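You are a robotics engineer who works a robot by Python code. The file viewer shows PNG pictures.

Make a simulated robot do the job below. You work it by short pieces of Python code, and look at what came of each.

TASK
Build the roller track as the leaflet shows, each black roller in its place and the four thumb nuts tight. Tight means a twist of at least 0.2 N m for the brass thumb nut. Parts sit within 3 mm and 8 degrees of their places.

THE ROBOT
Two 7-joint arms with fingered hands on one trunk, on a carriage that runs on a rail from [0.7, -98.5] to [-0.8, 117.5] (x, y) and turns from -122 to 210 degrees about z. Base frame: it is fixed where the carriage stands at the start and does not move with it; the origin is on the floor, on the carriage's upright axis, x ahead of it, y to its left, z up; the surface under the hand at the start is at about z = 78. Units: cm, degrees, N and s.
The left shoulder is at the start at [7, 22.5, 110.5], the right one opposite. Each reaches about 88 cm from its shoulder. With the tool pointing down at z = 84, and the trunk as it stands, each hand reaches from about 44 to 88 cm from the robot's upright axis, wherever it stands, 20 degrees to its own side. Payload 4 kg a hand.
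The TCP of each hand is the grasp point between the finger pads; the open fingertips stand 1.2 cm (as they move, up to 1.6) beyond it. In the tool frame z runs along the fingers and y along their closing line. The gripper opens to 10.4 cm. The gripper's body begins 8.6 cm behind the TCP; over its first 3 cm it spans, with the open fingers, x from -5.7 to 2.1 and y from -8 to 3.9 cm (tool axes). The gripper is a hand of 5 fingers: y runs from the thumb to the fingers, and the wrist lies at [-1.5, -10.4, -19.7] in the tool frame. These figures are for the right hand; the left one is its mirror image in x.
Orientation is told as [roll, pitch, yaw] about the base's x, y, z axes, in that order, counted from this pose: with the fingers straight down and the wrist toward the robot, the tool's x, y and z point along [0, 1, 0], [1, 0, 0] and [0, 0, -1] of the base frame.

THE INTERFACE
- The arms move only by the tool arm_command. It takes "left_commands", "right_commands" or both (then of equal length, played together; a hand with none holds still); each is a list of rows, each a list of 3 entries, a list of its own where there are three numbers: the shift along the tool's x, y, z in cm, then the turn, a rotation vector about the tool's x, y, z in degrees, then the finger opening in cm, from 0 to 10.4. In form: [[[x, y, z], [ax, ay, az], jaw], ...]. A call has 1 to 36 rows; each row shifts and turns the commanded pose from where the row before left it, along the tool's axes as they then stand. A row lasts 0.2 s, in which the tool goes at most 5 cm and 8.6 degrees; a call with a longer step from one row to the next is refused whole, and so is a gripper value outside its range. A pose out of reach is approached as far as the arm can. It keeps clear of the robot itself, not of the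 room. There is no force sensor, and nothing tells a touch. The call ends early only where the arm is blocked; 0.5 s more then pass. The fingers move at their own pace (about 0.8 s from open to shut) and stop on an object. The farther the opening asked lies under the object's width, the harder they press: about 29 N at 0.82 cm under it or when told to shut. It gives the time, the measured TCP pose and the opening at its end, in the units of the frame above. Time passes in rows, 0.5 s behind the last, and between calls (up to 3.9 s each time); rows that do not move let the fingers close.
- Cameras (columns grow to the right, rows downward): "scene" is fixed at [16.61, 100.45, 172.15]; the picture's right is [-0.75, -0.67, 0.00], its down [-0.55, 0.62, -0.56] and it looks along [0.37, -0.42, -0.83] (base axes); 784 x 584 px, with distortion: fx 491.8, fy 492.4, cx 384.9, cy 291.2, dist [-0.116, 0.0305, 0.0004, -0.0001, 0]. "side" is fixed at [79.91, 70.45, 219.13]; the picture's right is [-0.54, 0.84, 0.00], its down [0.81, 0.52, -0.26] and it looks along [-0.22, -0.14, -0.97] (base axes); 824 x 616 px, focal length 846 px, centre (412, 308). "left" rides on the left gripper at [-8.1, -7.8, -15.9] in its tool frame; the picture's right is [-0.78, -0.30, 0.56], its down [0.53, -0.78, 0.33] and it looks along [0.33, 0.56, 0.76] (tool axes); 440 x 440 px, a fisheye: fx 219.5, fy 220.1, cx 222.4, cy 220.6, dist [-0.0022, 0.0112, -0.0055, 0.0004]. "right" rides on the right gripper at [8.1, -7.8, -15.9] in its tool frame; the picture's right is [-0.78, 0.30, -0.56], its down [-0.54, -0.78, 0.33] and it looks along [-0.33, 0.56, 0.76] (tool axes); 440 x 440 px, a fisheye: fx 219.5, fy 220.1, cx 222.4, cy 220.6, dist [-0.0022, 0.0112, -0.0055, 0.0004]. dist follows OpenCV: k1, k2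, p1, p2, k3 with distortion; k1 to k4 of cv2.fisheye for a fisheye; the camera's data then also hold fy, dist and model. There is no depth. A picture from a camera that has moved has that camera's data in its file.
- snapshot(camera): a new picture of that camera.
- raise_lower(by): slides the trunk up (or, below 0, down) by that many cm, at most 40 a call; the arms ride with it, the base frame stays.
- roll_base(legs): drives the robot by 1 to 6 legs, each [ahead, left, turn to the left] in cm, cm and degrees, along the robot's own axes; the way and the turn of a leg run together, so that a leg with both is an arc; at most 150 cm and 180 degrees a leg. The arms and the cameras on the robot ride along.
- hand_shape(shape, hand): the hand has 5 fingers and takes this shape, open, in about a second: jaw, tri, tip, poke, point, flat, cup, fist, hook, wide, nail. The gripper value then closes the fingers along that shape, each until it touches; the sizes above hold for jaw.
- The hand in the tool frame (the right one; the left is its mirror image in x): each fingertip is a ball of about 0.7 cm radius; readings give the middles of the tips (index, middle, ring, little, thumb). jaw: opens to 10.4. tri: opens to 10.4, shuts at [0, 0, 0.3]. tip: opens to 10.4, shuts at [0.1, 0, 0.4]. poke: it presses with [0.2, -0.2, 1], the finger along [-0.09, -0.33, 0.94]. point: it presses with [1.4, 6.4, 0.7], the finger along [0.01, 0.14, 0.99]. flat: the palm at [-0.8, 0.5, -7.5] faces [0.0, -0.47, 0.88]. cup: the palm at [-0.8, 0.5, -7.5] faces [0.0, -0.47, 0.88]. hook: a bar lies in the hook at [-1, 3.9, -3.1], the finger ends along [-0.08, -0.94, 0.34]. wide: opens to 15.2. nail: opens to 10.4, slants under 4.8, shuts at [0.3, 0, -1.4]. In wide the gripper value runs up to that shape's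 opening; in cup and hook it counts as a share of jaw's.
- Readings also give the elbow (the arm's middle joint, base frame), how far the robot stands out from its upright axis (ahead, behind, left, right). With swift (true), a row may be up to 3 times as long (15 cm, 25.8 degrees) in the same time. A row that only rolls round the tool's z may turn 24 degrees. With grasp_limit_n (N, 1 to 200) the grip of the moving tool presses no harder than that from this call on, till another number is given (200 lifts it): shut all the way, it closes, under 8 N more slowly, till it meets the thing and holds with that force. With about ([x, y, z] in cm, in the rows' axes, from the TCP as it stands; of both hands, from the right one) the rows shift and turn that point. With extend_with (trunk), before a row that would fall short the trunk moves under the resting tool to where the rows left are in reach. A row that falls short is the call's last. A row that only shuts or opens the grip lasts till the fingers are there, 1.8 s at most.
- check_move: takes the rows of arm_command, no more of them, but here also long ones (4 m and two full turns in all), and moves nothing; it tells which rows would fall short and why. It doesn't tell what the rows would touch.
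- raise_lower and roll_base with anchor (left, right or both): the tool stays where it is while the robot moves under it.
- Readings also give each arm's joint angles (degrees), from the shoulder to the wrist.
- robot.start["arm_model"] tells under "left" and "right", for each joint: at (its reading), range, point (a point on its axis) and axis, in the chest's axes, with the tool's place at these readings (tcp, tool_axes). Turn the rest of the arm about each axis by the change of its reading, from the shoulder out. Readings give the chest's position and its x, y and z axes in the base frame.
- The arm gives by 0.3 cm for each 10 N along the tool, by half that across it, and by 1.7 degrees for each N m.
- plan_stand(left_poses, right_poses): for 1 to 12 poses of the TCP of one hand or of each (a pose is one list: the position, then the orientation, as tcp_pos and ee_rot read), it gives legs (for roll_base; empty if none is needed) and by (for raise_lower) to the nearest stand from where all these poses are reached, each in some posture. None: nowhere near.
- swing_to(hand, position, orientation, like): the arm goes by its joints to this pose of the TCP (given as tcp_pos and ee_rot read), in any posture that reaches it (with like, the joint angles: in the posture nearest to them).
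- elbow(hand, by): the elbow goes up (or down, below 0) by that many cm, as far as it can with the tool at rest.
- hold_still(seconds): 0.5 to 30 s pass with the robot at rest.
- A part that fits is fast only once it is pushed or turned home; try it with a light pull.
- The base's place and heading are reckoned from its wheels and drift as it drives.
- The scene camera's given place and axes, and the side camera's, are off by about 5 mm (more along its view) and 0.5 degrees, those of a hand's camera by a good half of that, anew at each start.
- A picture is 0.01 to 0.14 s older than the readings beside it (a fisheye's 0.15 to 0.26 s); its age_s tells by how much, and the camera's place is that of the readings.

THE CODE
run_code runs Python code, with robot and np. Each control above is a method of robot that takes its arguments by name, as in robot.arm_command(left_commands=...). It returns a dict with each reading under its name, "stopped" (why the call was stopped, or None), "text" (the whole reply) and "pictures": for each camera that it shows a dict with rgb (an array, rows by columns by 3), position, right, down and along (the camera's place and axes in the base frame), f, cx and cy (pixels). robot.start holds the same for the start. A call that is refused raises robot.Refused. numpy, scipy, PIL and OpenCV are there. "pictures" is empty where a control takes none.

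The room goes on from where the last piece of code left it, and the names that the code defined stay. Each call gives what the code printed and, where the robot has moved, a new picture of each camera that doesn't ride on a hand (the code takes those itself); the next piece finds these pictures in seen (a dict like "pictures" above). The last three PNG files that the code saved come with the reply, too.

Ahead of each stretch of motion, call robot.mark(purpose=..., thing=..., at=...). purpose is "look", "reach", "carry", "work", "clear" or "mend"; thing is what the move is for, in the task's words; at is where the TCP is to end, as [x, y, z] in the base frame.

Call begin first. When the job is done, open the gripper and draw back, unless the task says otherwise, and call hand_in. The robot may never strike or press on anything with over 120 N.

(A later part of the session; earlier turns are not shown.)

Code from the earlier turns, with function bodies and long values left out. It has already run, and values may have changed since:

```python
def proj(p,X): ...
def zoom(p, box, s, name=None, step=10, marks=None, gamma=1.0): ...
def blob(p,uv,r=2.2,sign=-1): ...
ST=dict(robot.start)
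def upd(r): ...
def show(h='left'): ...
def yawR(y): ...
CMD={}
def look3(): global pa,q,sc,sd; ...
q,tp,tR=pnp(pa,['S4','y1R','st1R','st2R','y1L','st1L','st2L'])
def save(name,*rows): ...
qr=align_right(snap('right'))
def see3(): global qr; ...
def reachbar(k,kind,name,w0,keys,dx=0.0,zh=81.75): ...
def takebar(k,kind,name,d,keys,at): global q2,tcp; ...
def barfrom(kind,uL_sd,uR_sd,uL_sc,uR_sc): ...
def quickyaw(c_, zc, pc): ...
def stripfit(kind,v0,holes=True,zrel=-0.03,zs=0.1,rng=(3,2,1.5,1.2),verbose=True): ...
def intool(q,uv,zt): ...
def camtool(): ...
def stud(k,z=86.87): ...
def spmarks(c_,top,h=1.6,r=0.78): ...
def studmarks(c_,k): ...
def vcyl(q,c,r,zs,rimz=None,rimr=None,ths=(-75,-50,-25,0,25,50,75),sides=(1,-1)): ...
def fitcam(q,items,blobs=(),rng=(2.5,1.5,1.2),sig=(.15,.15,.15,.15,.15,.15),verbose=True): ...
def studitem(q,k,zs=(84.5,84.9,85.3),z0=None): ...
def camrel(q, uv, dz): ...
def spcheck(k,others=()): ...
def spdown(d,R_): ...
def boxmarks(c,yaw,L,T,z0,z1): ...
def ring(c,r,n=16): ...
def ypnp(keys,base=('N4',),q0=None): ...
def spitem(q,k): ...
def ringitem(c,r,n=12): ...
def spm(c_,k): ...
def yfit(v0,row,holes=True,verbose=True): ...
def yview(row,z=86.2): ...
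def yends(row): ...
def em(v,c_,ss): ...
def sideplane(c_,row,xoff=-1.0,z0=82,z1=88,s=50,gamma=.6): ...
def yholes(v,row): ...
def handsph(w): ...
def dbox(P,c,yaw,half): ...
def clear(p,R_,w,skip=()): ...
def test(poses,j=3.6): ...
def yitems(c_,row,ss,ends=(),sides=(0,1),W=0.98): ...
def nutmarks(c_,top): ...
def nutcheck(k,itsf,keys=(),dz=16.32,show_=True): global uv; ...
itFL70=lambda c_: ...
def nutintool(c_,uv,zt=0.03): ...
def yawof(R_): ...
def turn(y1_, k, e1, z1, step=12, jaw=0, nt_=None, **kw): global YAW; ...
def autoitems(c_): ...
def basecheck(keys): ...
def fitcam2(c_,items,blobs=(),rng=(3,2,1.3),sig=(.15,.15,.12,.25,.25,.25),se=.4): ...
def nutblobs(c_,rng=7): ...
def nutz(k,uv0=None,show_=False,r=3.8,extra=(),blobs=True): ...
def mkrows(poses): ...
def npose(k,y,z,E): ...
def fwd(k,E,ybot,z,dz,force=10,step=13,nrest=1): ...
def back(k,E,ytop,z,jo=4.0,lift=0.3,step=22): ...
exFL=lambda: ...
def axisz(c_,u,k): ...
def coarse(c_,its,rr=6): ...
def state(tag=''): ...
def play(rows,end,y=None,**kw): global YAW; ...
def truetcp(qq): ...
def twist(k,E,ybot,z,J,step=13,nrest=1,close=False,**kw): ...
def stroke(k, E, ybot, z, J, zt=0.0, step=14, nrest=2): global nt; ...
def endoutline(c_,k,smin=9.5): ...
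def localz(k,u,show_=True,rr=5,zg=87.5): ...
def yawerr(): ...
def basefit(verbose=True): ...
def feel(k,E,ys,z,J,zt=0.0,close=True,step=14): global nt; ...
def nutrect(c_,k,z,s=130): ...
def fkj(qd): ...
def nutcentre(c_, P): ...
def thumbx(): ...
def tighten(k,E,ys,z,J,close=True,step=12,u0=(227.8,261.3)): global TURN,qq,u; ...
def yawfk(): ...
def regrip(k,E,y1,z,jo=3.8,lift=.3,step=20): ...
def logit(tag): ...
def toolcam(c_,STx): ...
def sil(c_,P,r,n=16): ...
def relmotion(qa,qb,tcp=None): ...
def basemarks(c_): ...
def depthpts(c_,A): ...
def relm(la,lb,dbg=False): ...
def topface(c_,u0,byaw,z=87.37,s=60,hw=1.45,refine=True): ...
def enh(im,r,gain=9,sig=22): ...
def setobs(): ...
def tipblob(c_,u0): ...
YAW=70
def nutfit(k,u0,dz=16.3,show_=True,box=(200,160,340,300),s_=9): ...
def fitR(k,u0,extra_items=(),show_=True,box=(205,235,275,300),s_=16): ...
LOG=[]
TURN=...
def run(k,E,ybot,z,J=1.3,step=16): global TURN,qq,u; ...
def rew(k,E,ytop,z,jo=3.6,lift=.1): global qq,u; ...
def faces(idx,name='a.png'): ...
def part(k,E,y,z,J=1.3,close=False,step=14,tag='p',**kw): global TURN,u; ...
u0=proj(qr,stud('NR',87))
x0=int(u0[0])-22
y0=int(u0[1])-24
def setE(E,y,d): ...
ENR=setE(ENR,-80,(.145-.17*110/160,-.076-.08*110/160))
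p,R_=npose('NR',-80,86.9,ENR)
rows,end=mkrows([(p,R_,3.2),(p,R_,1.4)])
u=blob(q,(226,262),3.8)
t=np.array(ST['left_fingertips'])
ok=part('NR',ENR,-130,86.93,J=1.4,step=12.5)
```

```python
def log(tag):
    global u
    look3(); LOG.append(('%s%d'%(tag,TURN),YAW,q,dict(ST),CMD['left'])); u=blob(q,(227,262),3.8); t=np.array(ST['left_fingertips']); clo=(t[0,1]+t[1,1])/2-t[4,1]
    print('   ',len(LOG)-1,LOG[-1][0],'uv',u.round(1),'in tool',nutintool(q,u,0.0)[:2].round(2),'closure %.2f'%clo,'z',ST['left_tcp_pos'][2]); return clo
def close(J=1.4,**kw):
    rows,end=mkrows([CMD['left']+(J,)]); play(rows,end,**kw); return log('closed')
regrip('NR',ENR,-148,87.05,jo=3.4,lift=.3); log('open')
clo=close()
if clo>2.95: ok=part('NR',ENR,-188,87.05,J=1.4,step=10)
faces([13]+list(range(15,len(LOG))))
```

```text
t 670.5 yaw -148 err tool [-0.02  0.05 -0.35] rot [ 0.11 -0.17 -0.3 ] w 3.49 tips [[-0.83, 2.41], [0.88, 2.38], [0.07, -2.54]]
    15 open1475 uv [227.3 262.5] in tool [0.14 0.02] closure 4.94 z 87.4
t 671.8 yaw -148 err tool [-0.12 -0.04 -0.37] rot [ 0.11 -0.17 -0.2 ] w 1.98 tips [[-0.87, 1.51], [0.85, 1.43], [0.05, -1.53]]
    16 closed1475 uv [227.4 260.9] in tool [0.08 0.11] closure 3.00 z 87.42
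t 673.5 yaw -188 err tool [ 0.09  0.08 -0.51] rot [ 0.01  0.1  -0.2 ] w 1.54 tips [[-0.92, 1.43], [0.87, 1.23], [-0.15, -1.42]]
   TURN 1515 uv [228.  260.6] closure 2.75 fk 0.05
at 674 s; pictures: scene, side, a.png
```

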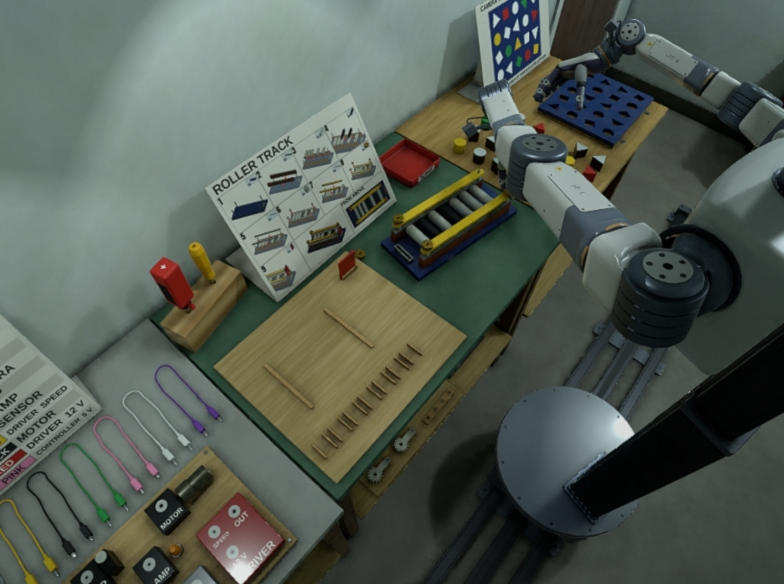

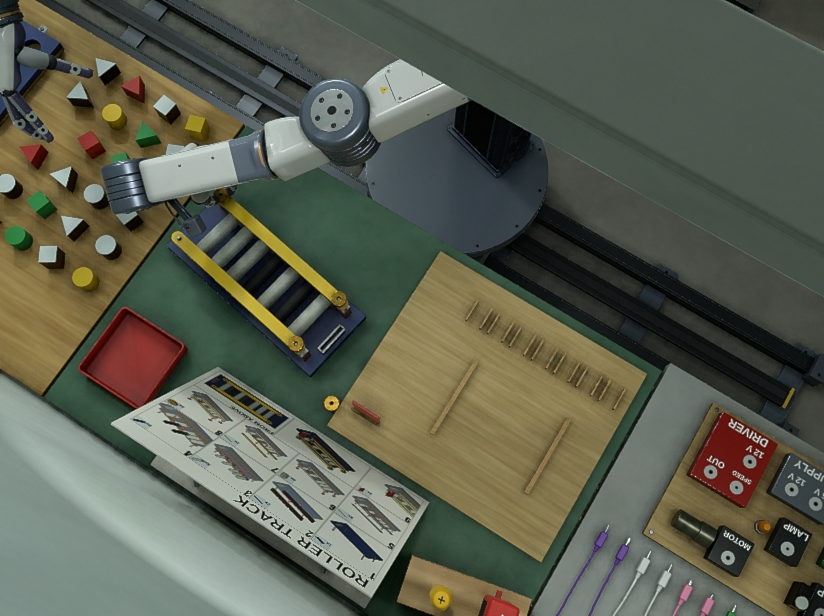

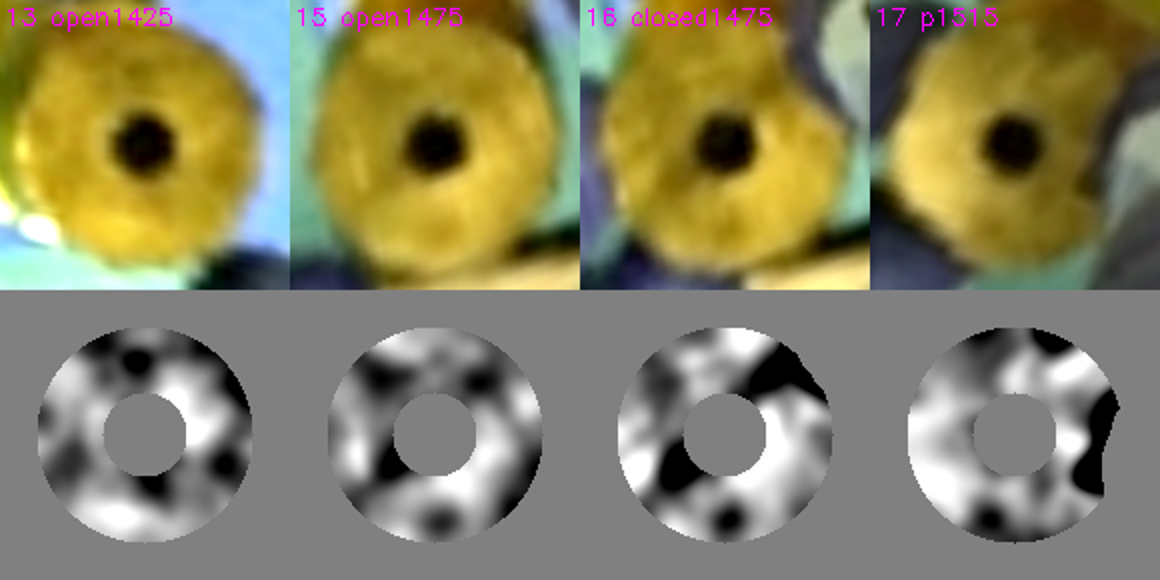

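```python
regrip('NR',ENR,-152,87.08,jo=3.4,lift=.1); log('open')
clo=close(1.0,grasp_limit_n=21)
if clo>2.75 and abs(thumbx())<.25: ok=part('NR',ENR,-182,87.08,J=1.0,step=10)
faces(list(range(16,len(LOG))))
```

```text
t 675.6 yaw -152 err tool [-0.17  0.01 -0.45] rot [ 0.13  0.18 -0.2 ] w 3.54 tips [[-0.92, 2.34], [0.89, 2.41], [0.02, -2.52]]
    18 open1515 uv [228.4 263. ] in tool [ 0.   -0.04] closure 4.89 z 87.53
t 676.7 yaw -152 err tool [-0.19 -0.03 -0.34] rot [ 0.08  0.27 -0.3 ] w 1.67 tips [[-0.88, 1.51], [0.87, 1.43], [-0.02, -1.59]]
    19 closed1515 uv [226.4 261.2] in tool [0.16 0.22] closure 3.06 z 87.42
t 678.0 yaw -182 err tool [ 0.06  0.05 -0.43] rot [-0.39  0.31 -0.1 ] w 1.56 tips [[-0.88, 1.51], [0.91, 1.28], [-0.44, -1.63]]
   TURN 1545 uv [229.1 261.3] closure 3.02 fk 0.19
at 678 s; pictures: scene, side, a.png
```

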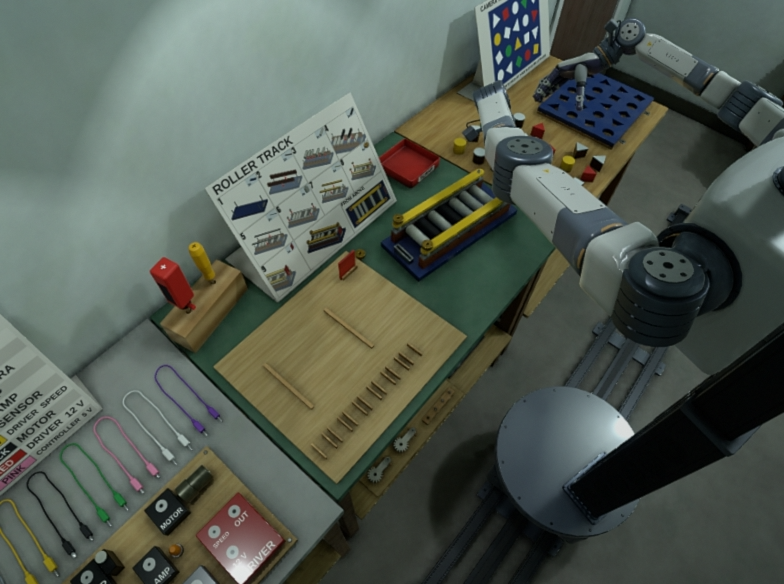

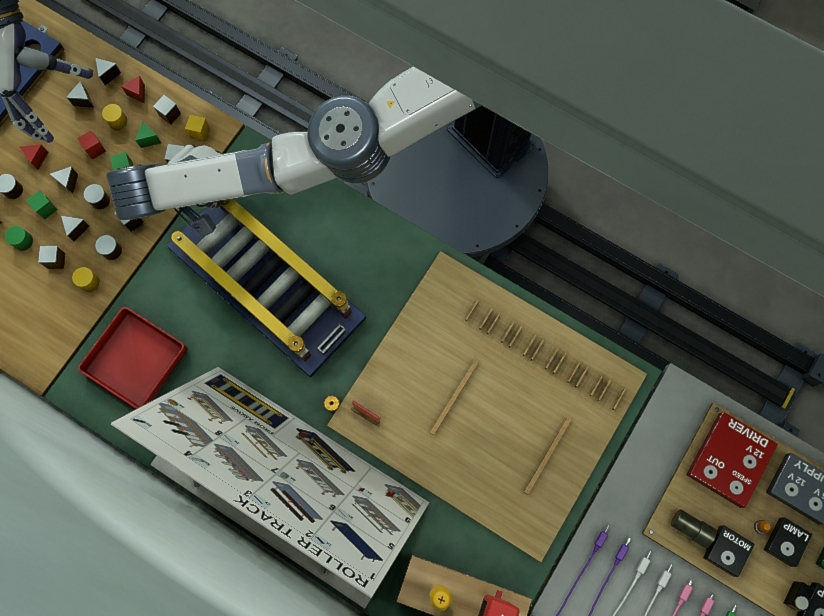

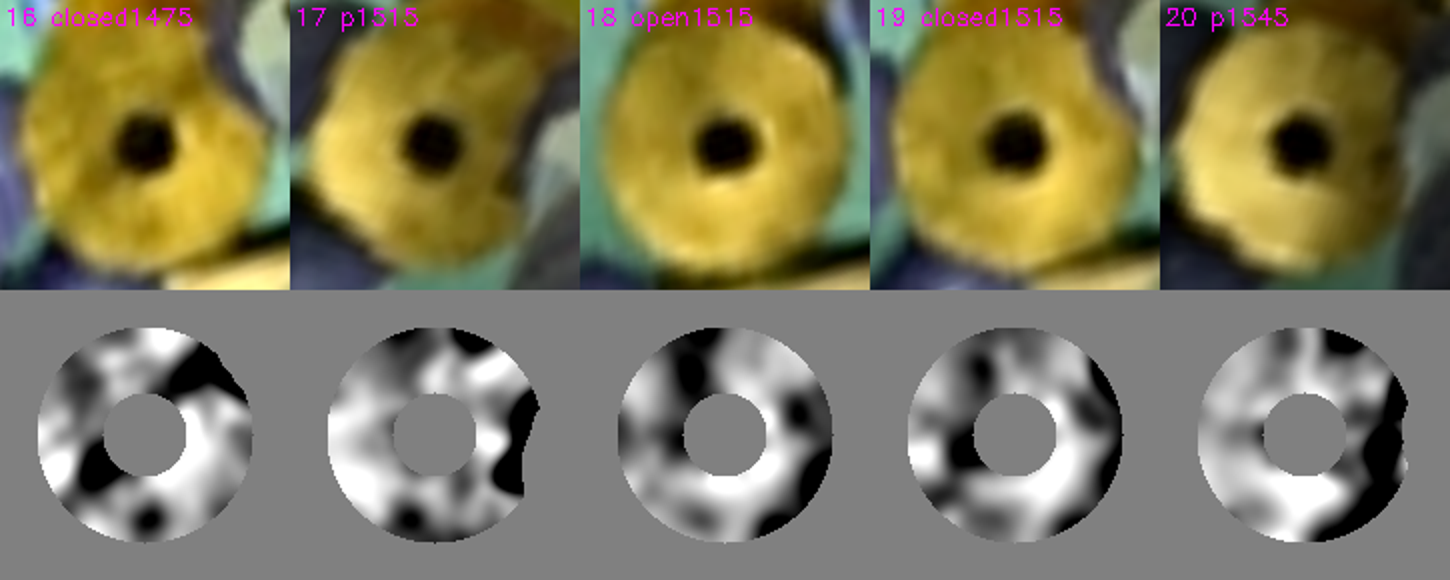

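```python
ok=part('NR',ENR,-189,87.08,J=1.0,step=7)
upd(robot.hold_still(seconds=.5)); state(); log('held')
if abs(thumbx())<.7:
    rows,end=mkrows([CMD['left']+(3.4,)]*2); play(rows,end); log('open'); relm(LOG[-2],LOG[-1])
faces(list(range(18,len(LOG))))
```

```text
t 678.7 yaw -189 err tool [ 0.01  0.17 -0.43] rot [-0.2   0.03  0.1 ] w 1.57 tips [[-0.88, 1.51], [0.91, 1.28], [-0.23, -1.62]]
   TURN 1552 uv [228.6 261.3] closure 3.02 fk 0.21
 yaw -189 err tool [ 0.02  0.17 -0.42] rot [-0.11 -0.08  0.1 ] w 1.57 tips [[-0.88, 1.51], [0.91, 1.28], [-0.23, -1.62]]
    22 held1552 uv [228.2 261.4] in tool [-0.04  0.07] closure 3.02 z 87.5
t 680.7 yaw -189 err tool [-0.03  0.25 -0.41] rot [-0.1   0.02 -0.1 ] w 3.48 tips [[-0.92, 2.41], [0.91, 2.42], [0.05, -2.49]]
    23 open1552 uv [228.2 262.3] in tool [ 0.03 -0.03] closure 4.91 z 87.49
held1552->open1552 d [-0.07  0.07  0.05] tilt [-0.03 -0.03] YAW -0.222 +- 0.008 n 75 11 res 0.11
at 681 s; pictures: scene, side, a.png
```

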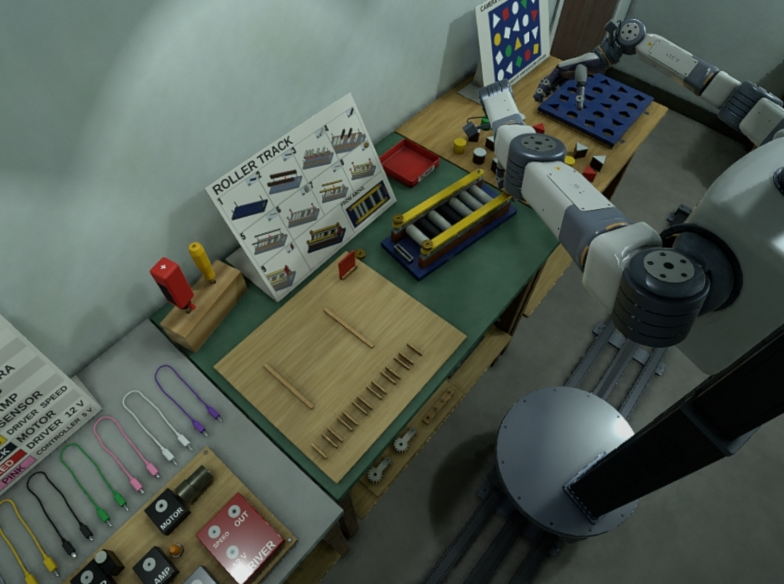

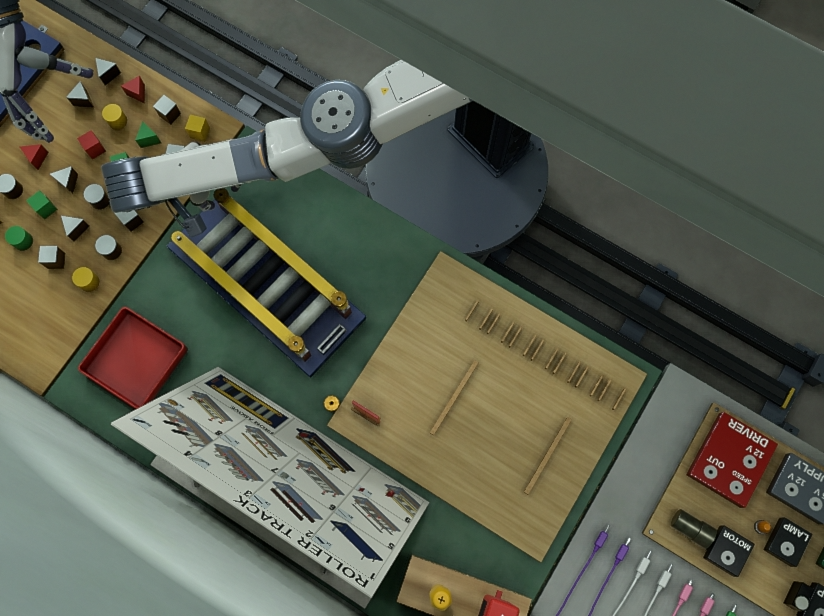

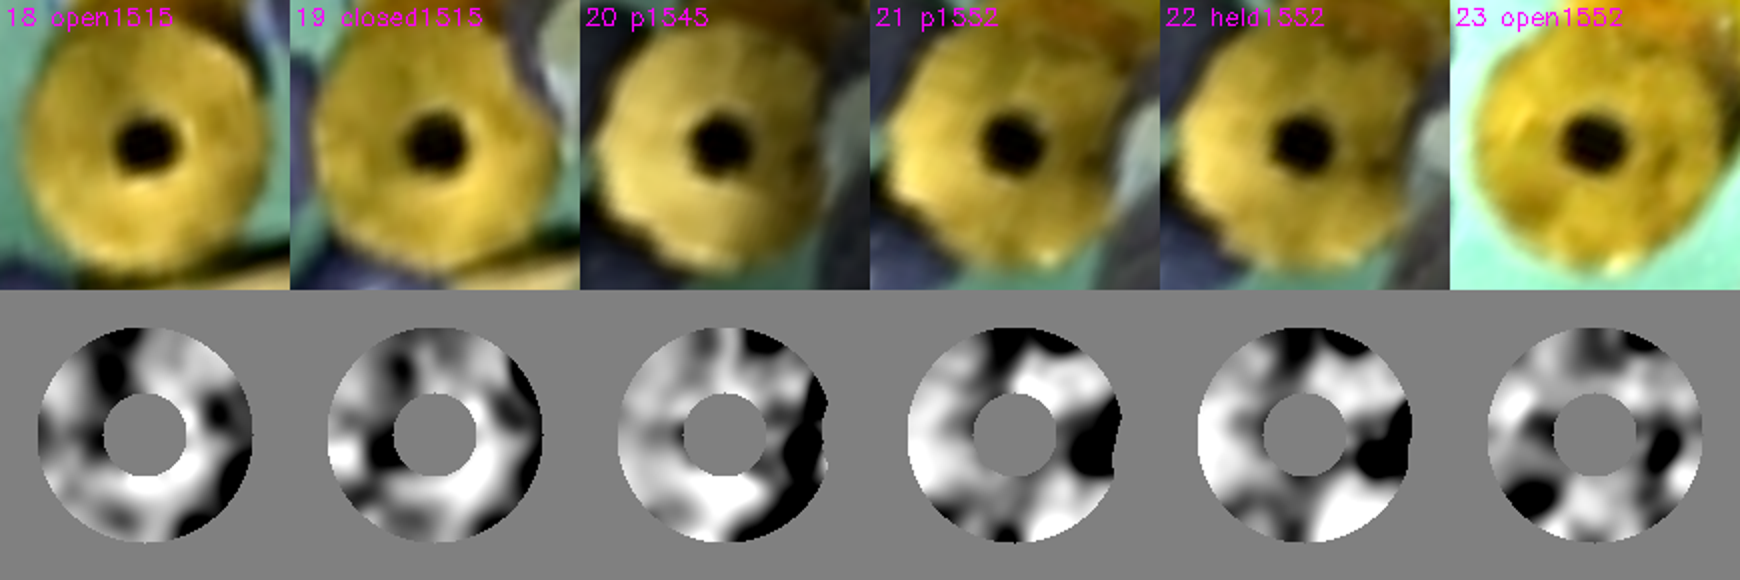

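```python
regrip('NR',ENR,-150,87.05,jo=3.4,lift=.1); log('open')
clo=close(1.0)
if clo>2.75 and abs(thumbx())<.25:
    ok=part('NR',ENR,-189,87.05,J=1.0,step=8)
    upd(robot.hold_still(seconds=.5)); state(); log('held')
    if abs(thumbx())<.65:
        rows,end=mkrows([CMD['left']+(3.4,)]*2); play(rows,end); log('open'); relm(LOG[-2],LOG[-1])
faces(list(range(23,len(LOG))))
```

```text
t 682.6 yaw -150 err tool [-0.19  0.06 -0.4 ] rot [ 0.12  0.19 -0.2 ] w 3.48 tips [[-0.92, 2.41], [0.91, 2.42], [0.05, -2.49]]
    24 open1552 uv [228.2 263.1] in tool [-0.01 -0.08] closure 4.91 z 87.45
t 683.7 yaw -150 err tool [-0.33 -0.1  -0.27] rot [ 0.26  0.15 -0.2 ] w 1.92 tips [[-0.92, 1.48], [0.79, 1.5], [-0.12, -1.58]]
    25 closed1552 uv [225.9 261. ] in tool [0.2  0.21] closure 3.07 z 87.32
t 685.5 yaw -189 err tool [-0.03  0.1  -0.49] rot [ 0.17 -0.23 -0.1 ] w 1.88 tips [[-0.86, 1.58], [1.01, 1.19], [-0.25, -1.55]]
   TURN 1591 uv [227.8 261. ] closure 2.94 fk 0.11
 yaw -189 err tool [-0.05  0.09 -0.49] rot [ 0.17 -0.23  0.  ] w 1.89 tips [[-0.86, 1.58], [1.01, 1.19], [-0.19, -1.64]]
    27 held1591 uv [227.4 260.9] in tool [0.05 0.2 ] closure 3.02 z 87.54
t 687.5 yaw -189 err tool [-0.18  0.17 -0.34] rot [ 0.18 -0.13 -0.3 ] w 3.45 tips [[-0.74, 2.37], [0.98, 2.39], [0.01, -2.5]]
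    28 open1591 uv [226.5 262.2] in tool [0.12 0.1 ] closure 4.88 z 87.39
held1591->open1591 d [-0.05  0.12  0.01] tilt [0.09 0.02] YAW -0.306 +- 0.008 n 76 11 res 0.10
at 688 s; pictures: scene, side, a.png
```

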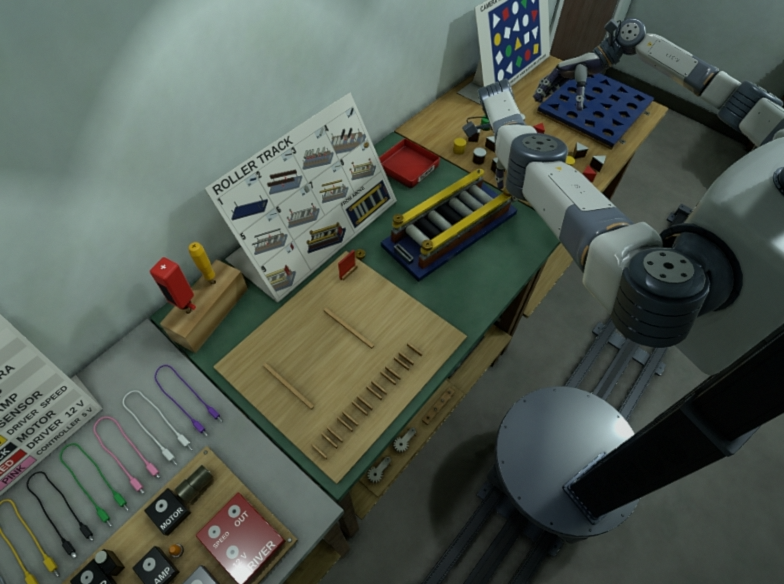

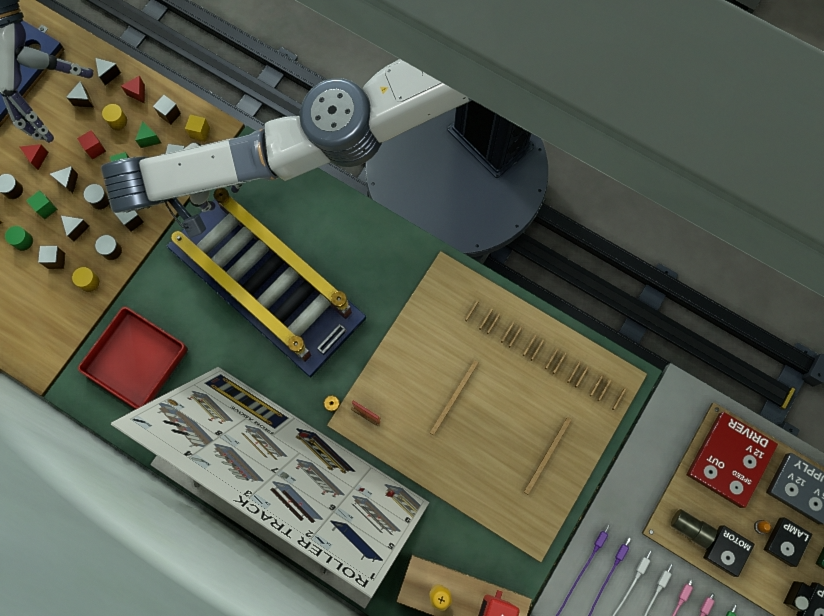

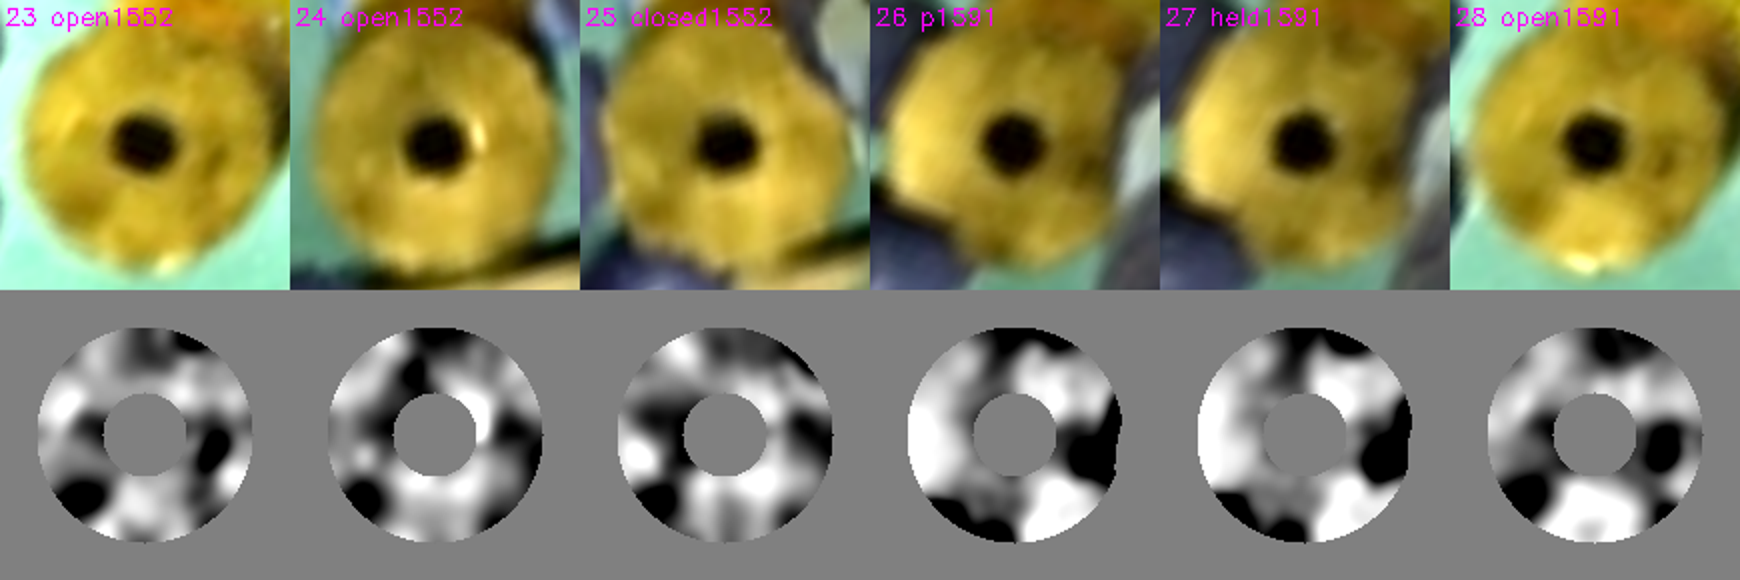

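```python
ENR=setE(ENR,-150,yawR(-150)[:2,:2]@[.07,.07]); ENR=([-190]+ENR[0],[.01]+ENR[1],[-.19]+ENR[2]) if ENR[0][0]>-185 else ENR; print(np.round(ENR,2))
regrip('NR',ENR,-155,87.1,jo=3.4,lift=.1); log('open')
clo=close(1.0)
if clo>2.8 and abs(thumbx())<.25:
    ok=part('NR',ENR,-182,87.1,J=1.0,step=9,grasp_limit_n=28)
    upd(robot.hold_still(seconds=.5)); state(); log('held')
    t=ST['left_fingertips'][4]
    if abs(t[0])<.65 and t[1]<-1.0:
        rows,end=mkrows([CMD['left']+(3.4,)]*2); play(rows,end); log('open'); relm(LOG[-2],LOG[-1])
faces(list(range(28,len(LOG))))
```

```text
[[-190.   -150.    -80.    -30.     70.  ]
 [   0.01    0.      0.05    0.17   -0.07]
 [  -0.19   -0.31   -0.25   -0.01   -0.06]]
t 689.0 yaw -155 err tool [-0.22  0.01 -0.23] rot [ 0.18  0.08 -0.1 ] w 3.45 tips [[-0.74, 2.37], [0.98, 2.39], [0.01, -2.5]]
    29 open1591 uv [228.8 262.2] in tool [-0.06  0.03] closure 4.88 z 87.33
t 690.1 yaw -155 err tool [-0.17 -0.2  -0.17] rot [ 0.27  0.13 -0.3 ] w 1.79 tips [[-0.75, 1.41], [0.99, 1.31], [-0.11, -1.43]]
    30 closed1591 uv [226.1 260.8] in tool [0.2  0.23] closure 2.79 z 87.27
at 690 s; pictures: scene, side, a.png
```

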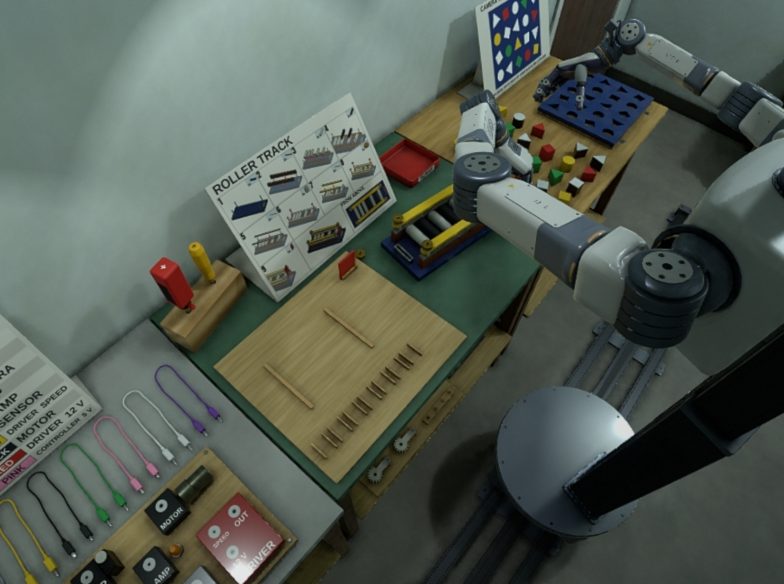

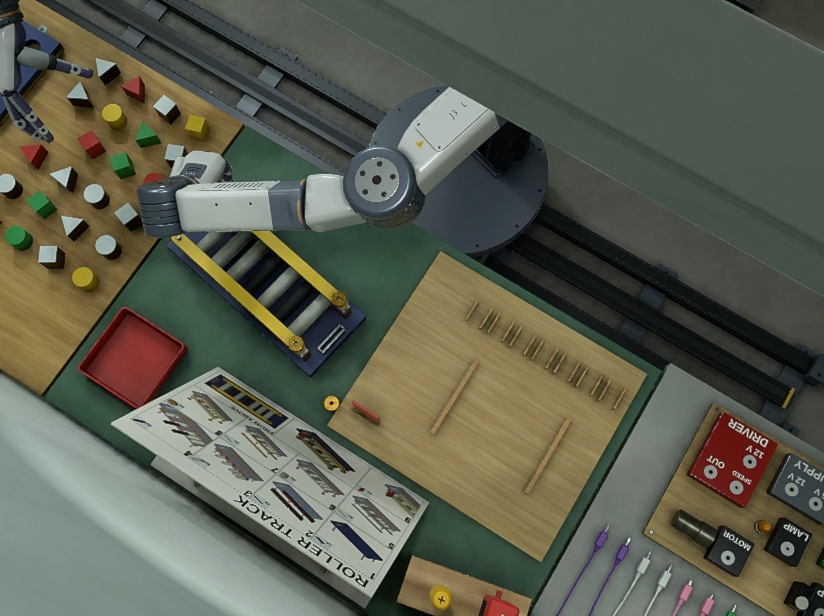

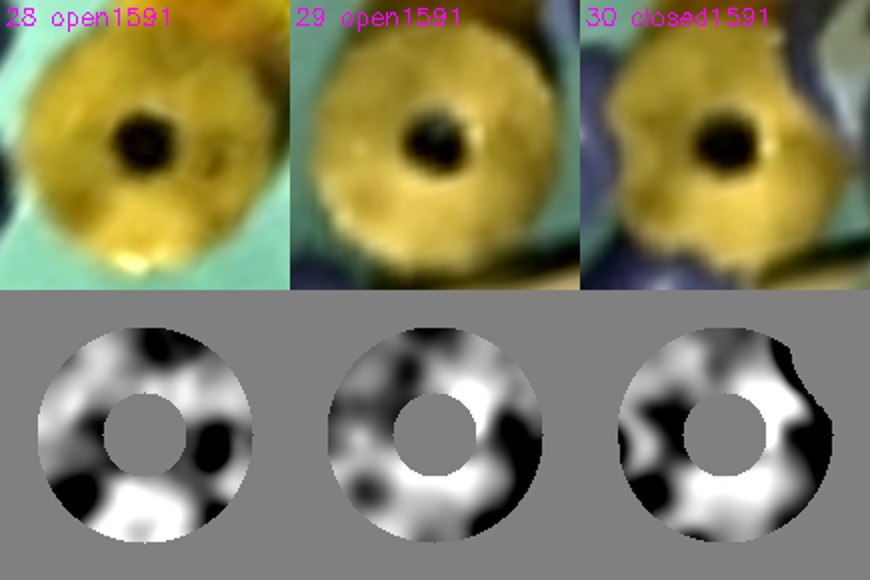

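```python
ok=part('NR',ENR,-182,87.1,J=1.0,step=9,grasp_limit_n=27)
t=ST['left_fingertips'][4]
if abs(t[0])<.65 and t[1]<-1.0:
    log('held'); rows,end=mkrows([CMD['left']+(3.4,)]*2); play(rows,end,grasp_limit_n=21); log('open'); relm(LOG[-2],LOG[-1])
faces(list(range(28,len(LOG))))
```

```text
t 691.6 yaw -182 err tool [ 0.02 -0.02 -0.44] rot [-0.1  0.   0.1] w 1.47 tips [[-0.83, 1.57], [0.82, 1.14], [0.22, -1.35]]
   TURN 1618 uv [229.  260.4] closure 2.71 fk 0.26
    32 held1618 uv [229.  260.4] in tool [-0.12  0.16] closure 2.71 z 87.54
t 693.1 yaw -182 err tool [-0.06  0.12 -0.37] rot [ 0.   0.1 -0.1] w 3.36 tips [[-0.77, 2.37], [0.91, 2.41], [0.06, -2.48]]
    33 open1618 uv [227.2 261.2] in tool [0.03 0.17] closure 4.87 z 87.47
held1618->open1618 d [0.03 0.21 0.02] tilt [ 0.11 -0.07] YAW -0.215 +- 0.015 n 82 5 res 0.10
at 693 s; pictures: scene, side, a.png
```

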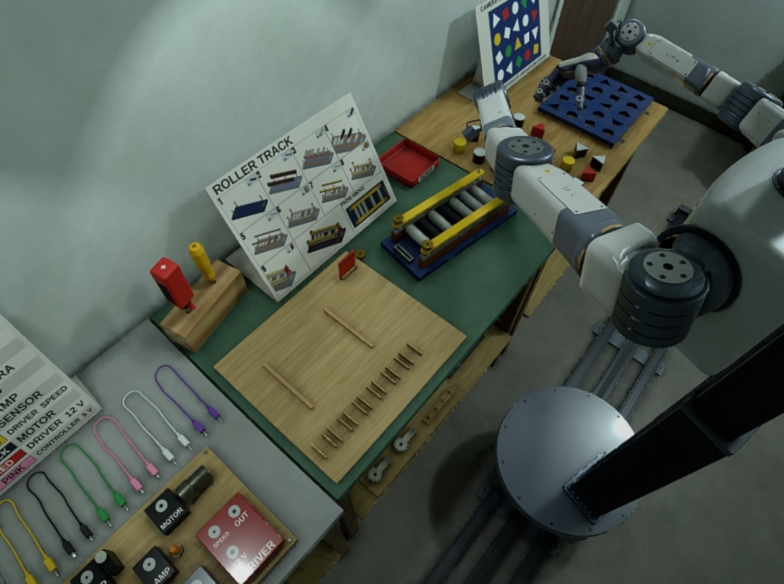

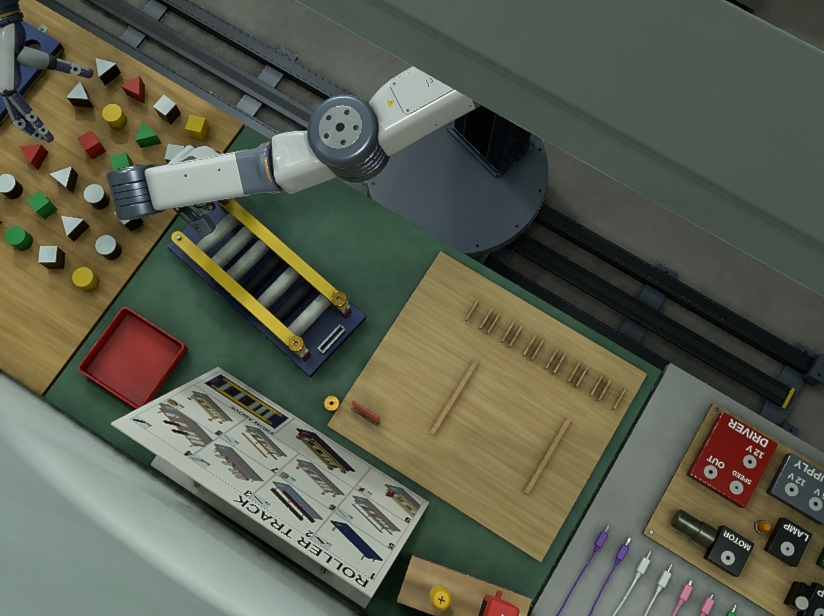

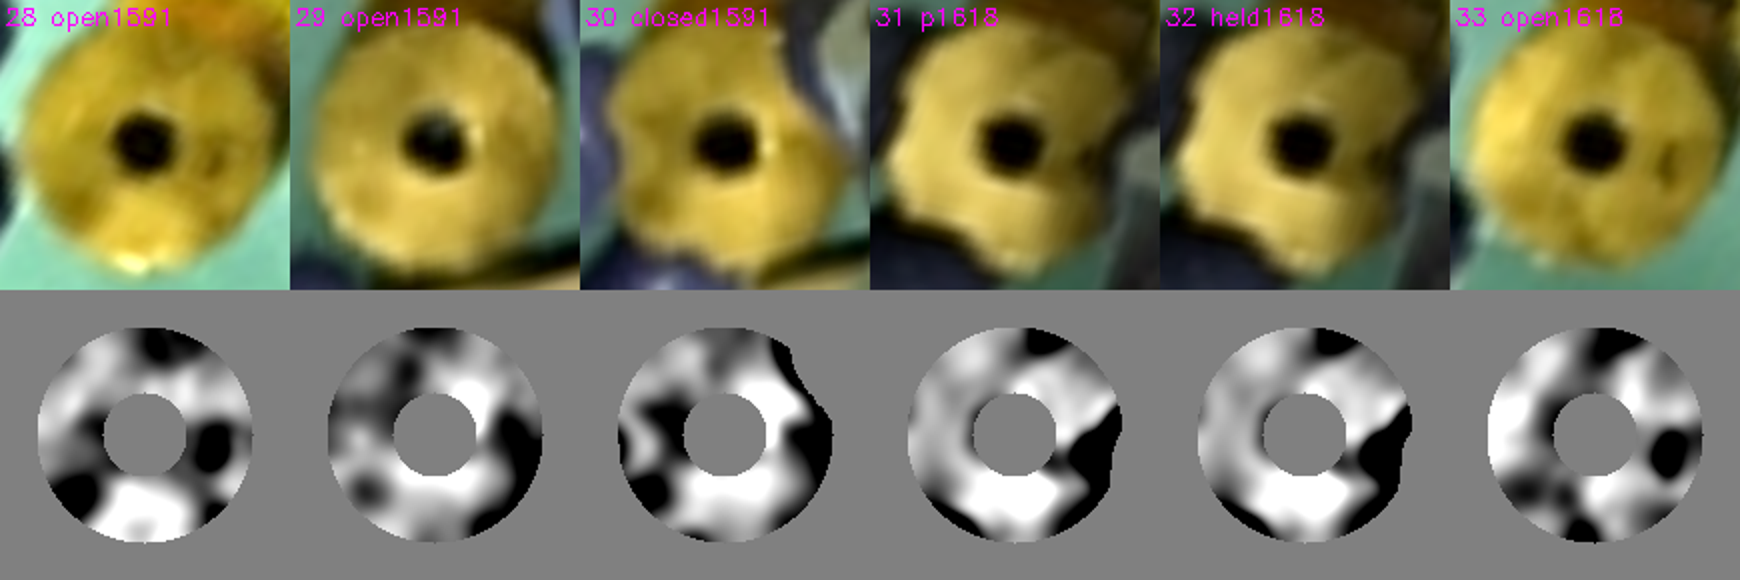

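```python
regrip('NR',ENR,-163,87.08,jo=3.4,lift=.05); log('open')
clo=close(1.0,grasp_limit_n=23); i0=len(LOG)-1; cum=[0]
rows,end=mkrows([CMD['left']+(1.0,)]); 
for y in (-168,-173,-178,-183,-188):
    part('NR',ENR,y,87.08,J=1.0,step=5); v=relm(LOG[-2],LOG[-1]); cum.append(cum[-1]+v[5]); t=ST['left_fingertips'][4]
    if cum[-1]>0.55 or cum[-1]<max(cum)-.12 or abs(t[0])>.55: break
print(np.round(cum,2))
if abs(t[0])<.65 and t[1]<-1.0:
    upd(robot.hold_still(seconds=.5)); log('held'); relm(LOG[-2],LOG[-1]); rows,end=mkrows([CMD['left']+(3.4,)]*2); play(rows,end); log('open'); relm(LOG[-2],LOG[-1]); relm(LOG[i0],LOG[-1])
faces([33,i0,len(LOG)-2,len(LOG)-1])
```

```text
t 694.6 yaw -163 err tool [-0.12  0.06 -0.36] rot [ 0.16  0.15 -0.2 ] w 3.36 tips [[-0.77, 2.37], [0.91, 2.41], [0.06, -2.48]]
    34 open1618 uv [227.3 262. ] in tool [0.11 0.08] closure 4.87 z 87.44
t 695.7 yaw -163 err tool [-0.24 -0.03 -0.3 ] rot [ 0.16  0.15 -0.3 ] w 1.65 tips [[-0.81, 1.47], [0.86, 1.4], [0.11, -1.68]]
    35 closed1618 uv [227.3 261. ] in tool [0.07 0.16] closure 3.12 z 87.38
t 696.8 yaw -168 err tool [-0.19  0.04 -0.34] rot [ 0.06  0.22 -0.1 ] w 1.65 tips [[-0.81, 1.47], [0.96, 1.37], [0.05, -1.61]]
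   TURN 1623 uv [227.8 261. ] closure 3.03 fk 0.09
closed1618->p1623 d [ 0.2  -0.42 -0.31] tilt [-0.14  0.18] YAW -0.046 +- 0.016 n 69 6 res 0.21
t 697.5 yaw -173 err tool [ 0.08  0.04 -0.39] rot [ 0.21 -0.08 -0.4 ] w 1.64 tips [[-0.92, 1.55], [0.86, 1.32], [-0.13, -1.62]]
   TURN 1628 uv [228.1 261. ] closure 3.06 fk -0.08
p1623->p1628 d [ 0.12 -0.31 -0.25] tilt [-0.16  0.07] YAW 0.265 +- 0.020 n 67 6 res 0.14
t 698.6 yaw -178 err tool [-0.12  0.06 -0.3 ] rot [0.1 0.  0.1] w 1.57 tips [[-0.92, 1.61], [0.86, 1.32], [-0.22, -1.59]]
   TURN 1633 uv [228.8 260.8] closure 3.06 fk 0.25
p1628->p1633 d [ 0.2  -0.59 -0.41] tilt [-0.03 -0.1 ] YAW -0.377 +- 0.021 n 70 9 res 0.16
[ 0.   -0.05  0.22 -0.16]
    39 held1633 uv [228.5 261. ] in tool [-0.09  0.1 ] closure 3.04 z 87.38
p1633->held1633 d [-0.    0.01 -0.01] tilt [ 0.04 -0.02] YAW 0.002 +- 0.007 n 78 10 res 0.05
t 700.6 yaw -178 err tool [-0.18  0.11 -0.35] rot [ 0.2  -0.09  0.  ] w 3.45 tips [[-0.77, 2.45], [0.81, 2.28], [0.03, -2.49]]
    40 open1633 uv [226.9 261.6] in tool [0.09 0.18] closure 4.86 z 87.43
held1633->open1633 d [-0.03  0.29  0.13] tilt [ 0.12 -0.07] YAW -0.142 +- 0.012 n 79 9 res 0.14
closed1618->open1633 d [ 0.49 -1.29 -1.18] tilt [-0.21  0.15] YAW -0.354 +- 0.028 n 61 5 res 0.38
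at 701 s; pictures: scene, side, a.png
```

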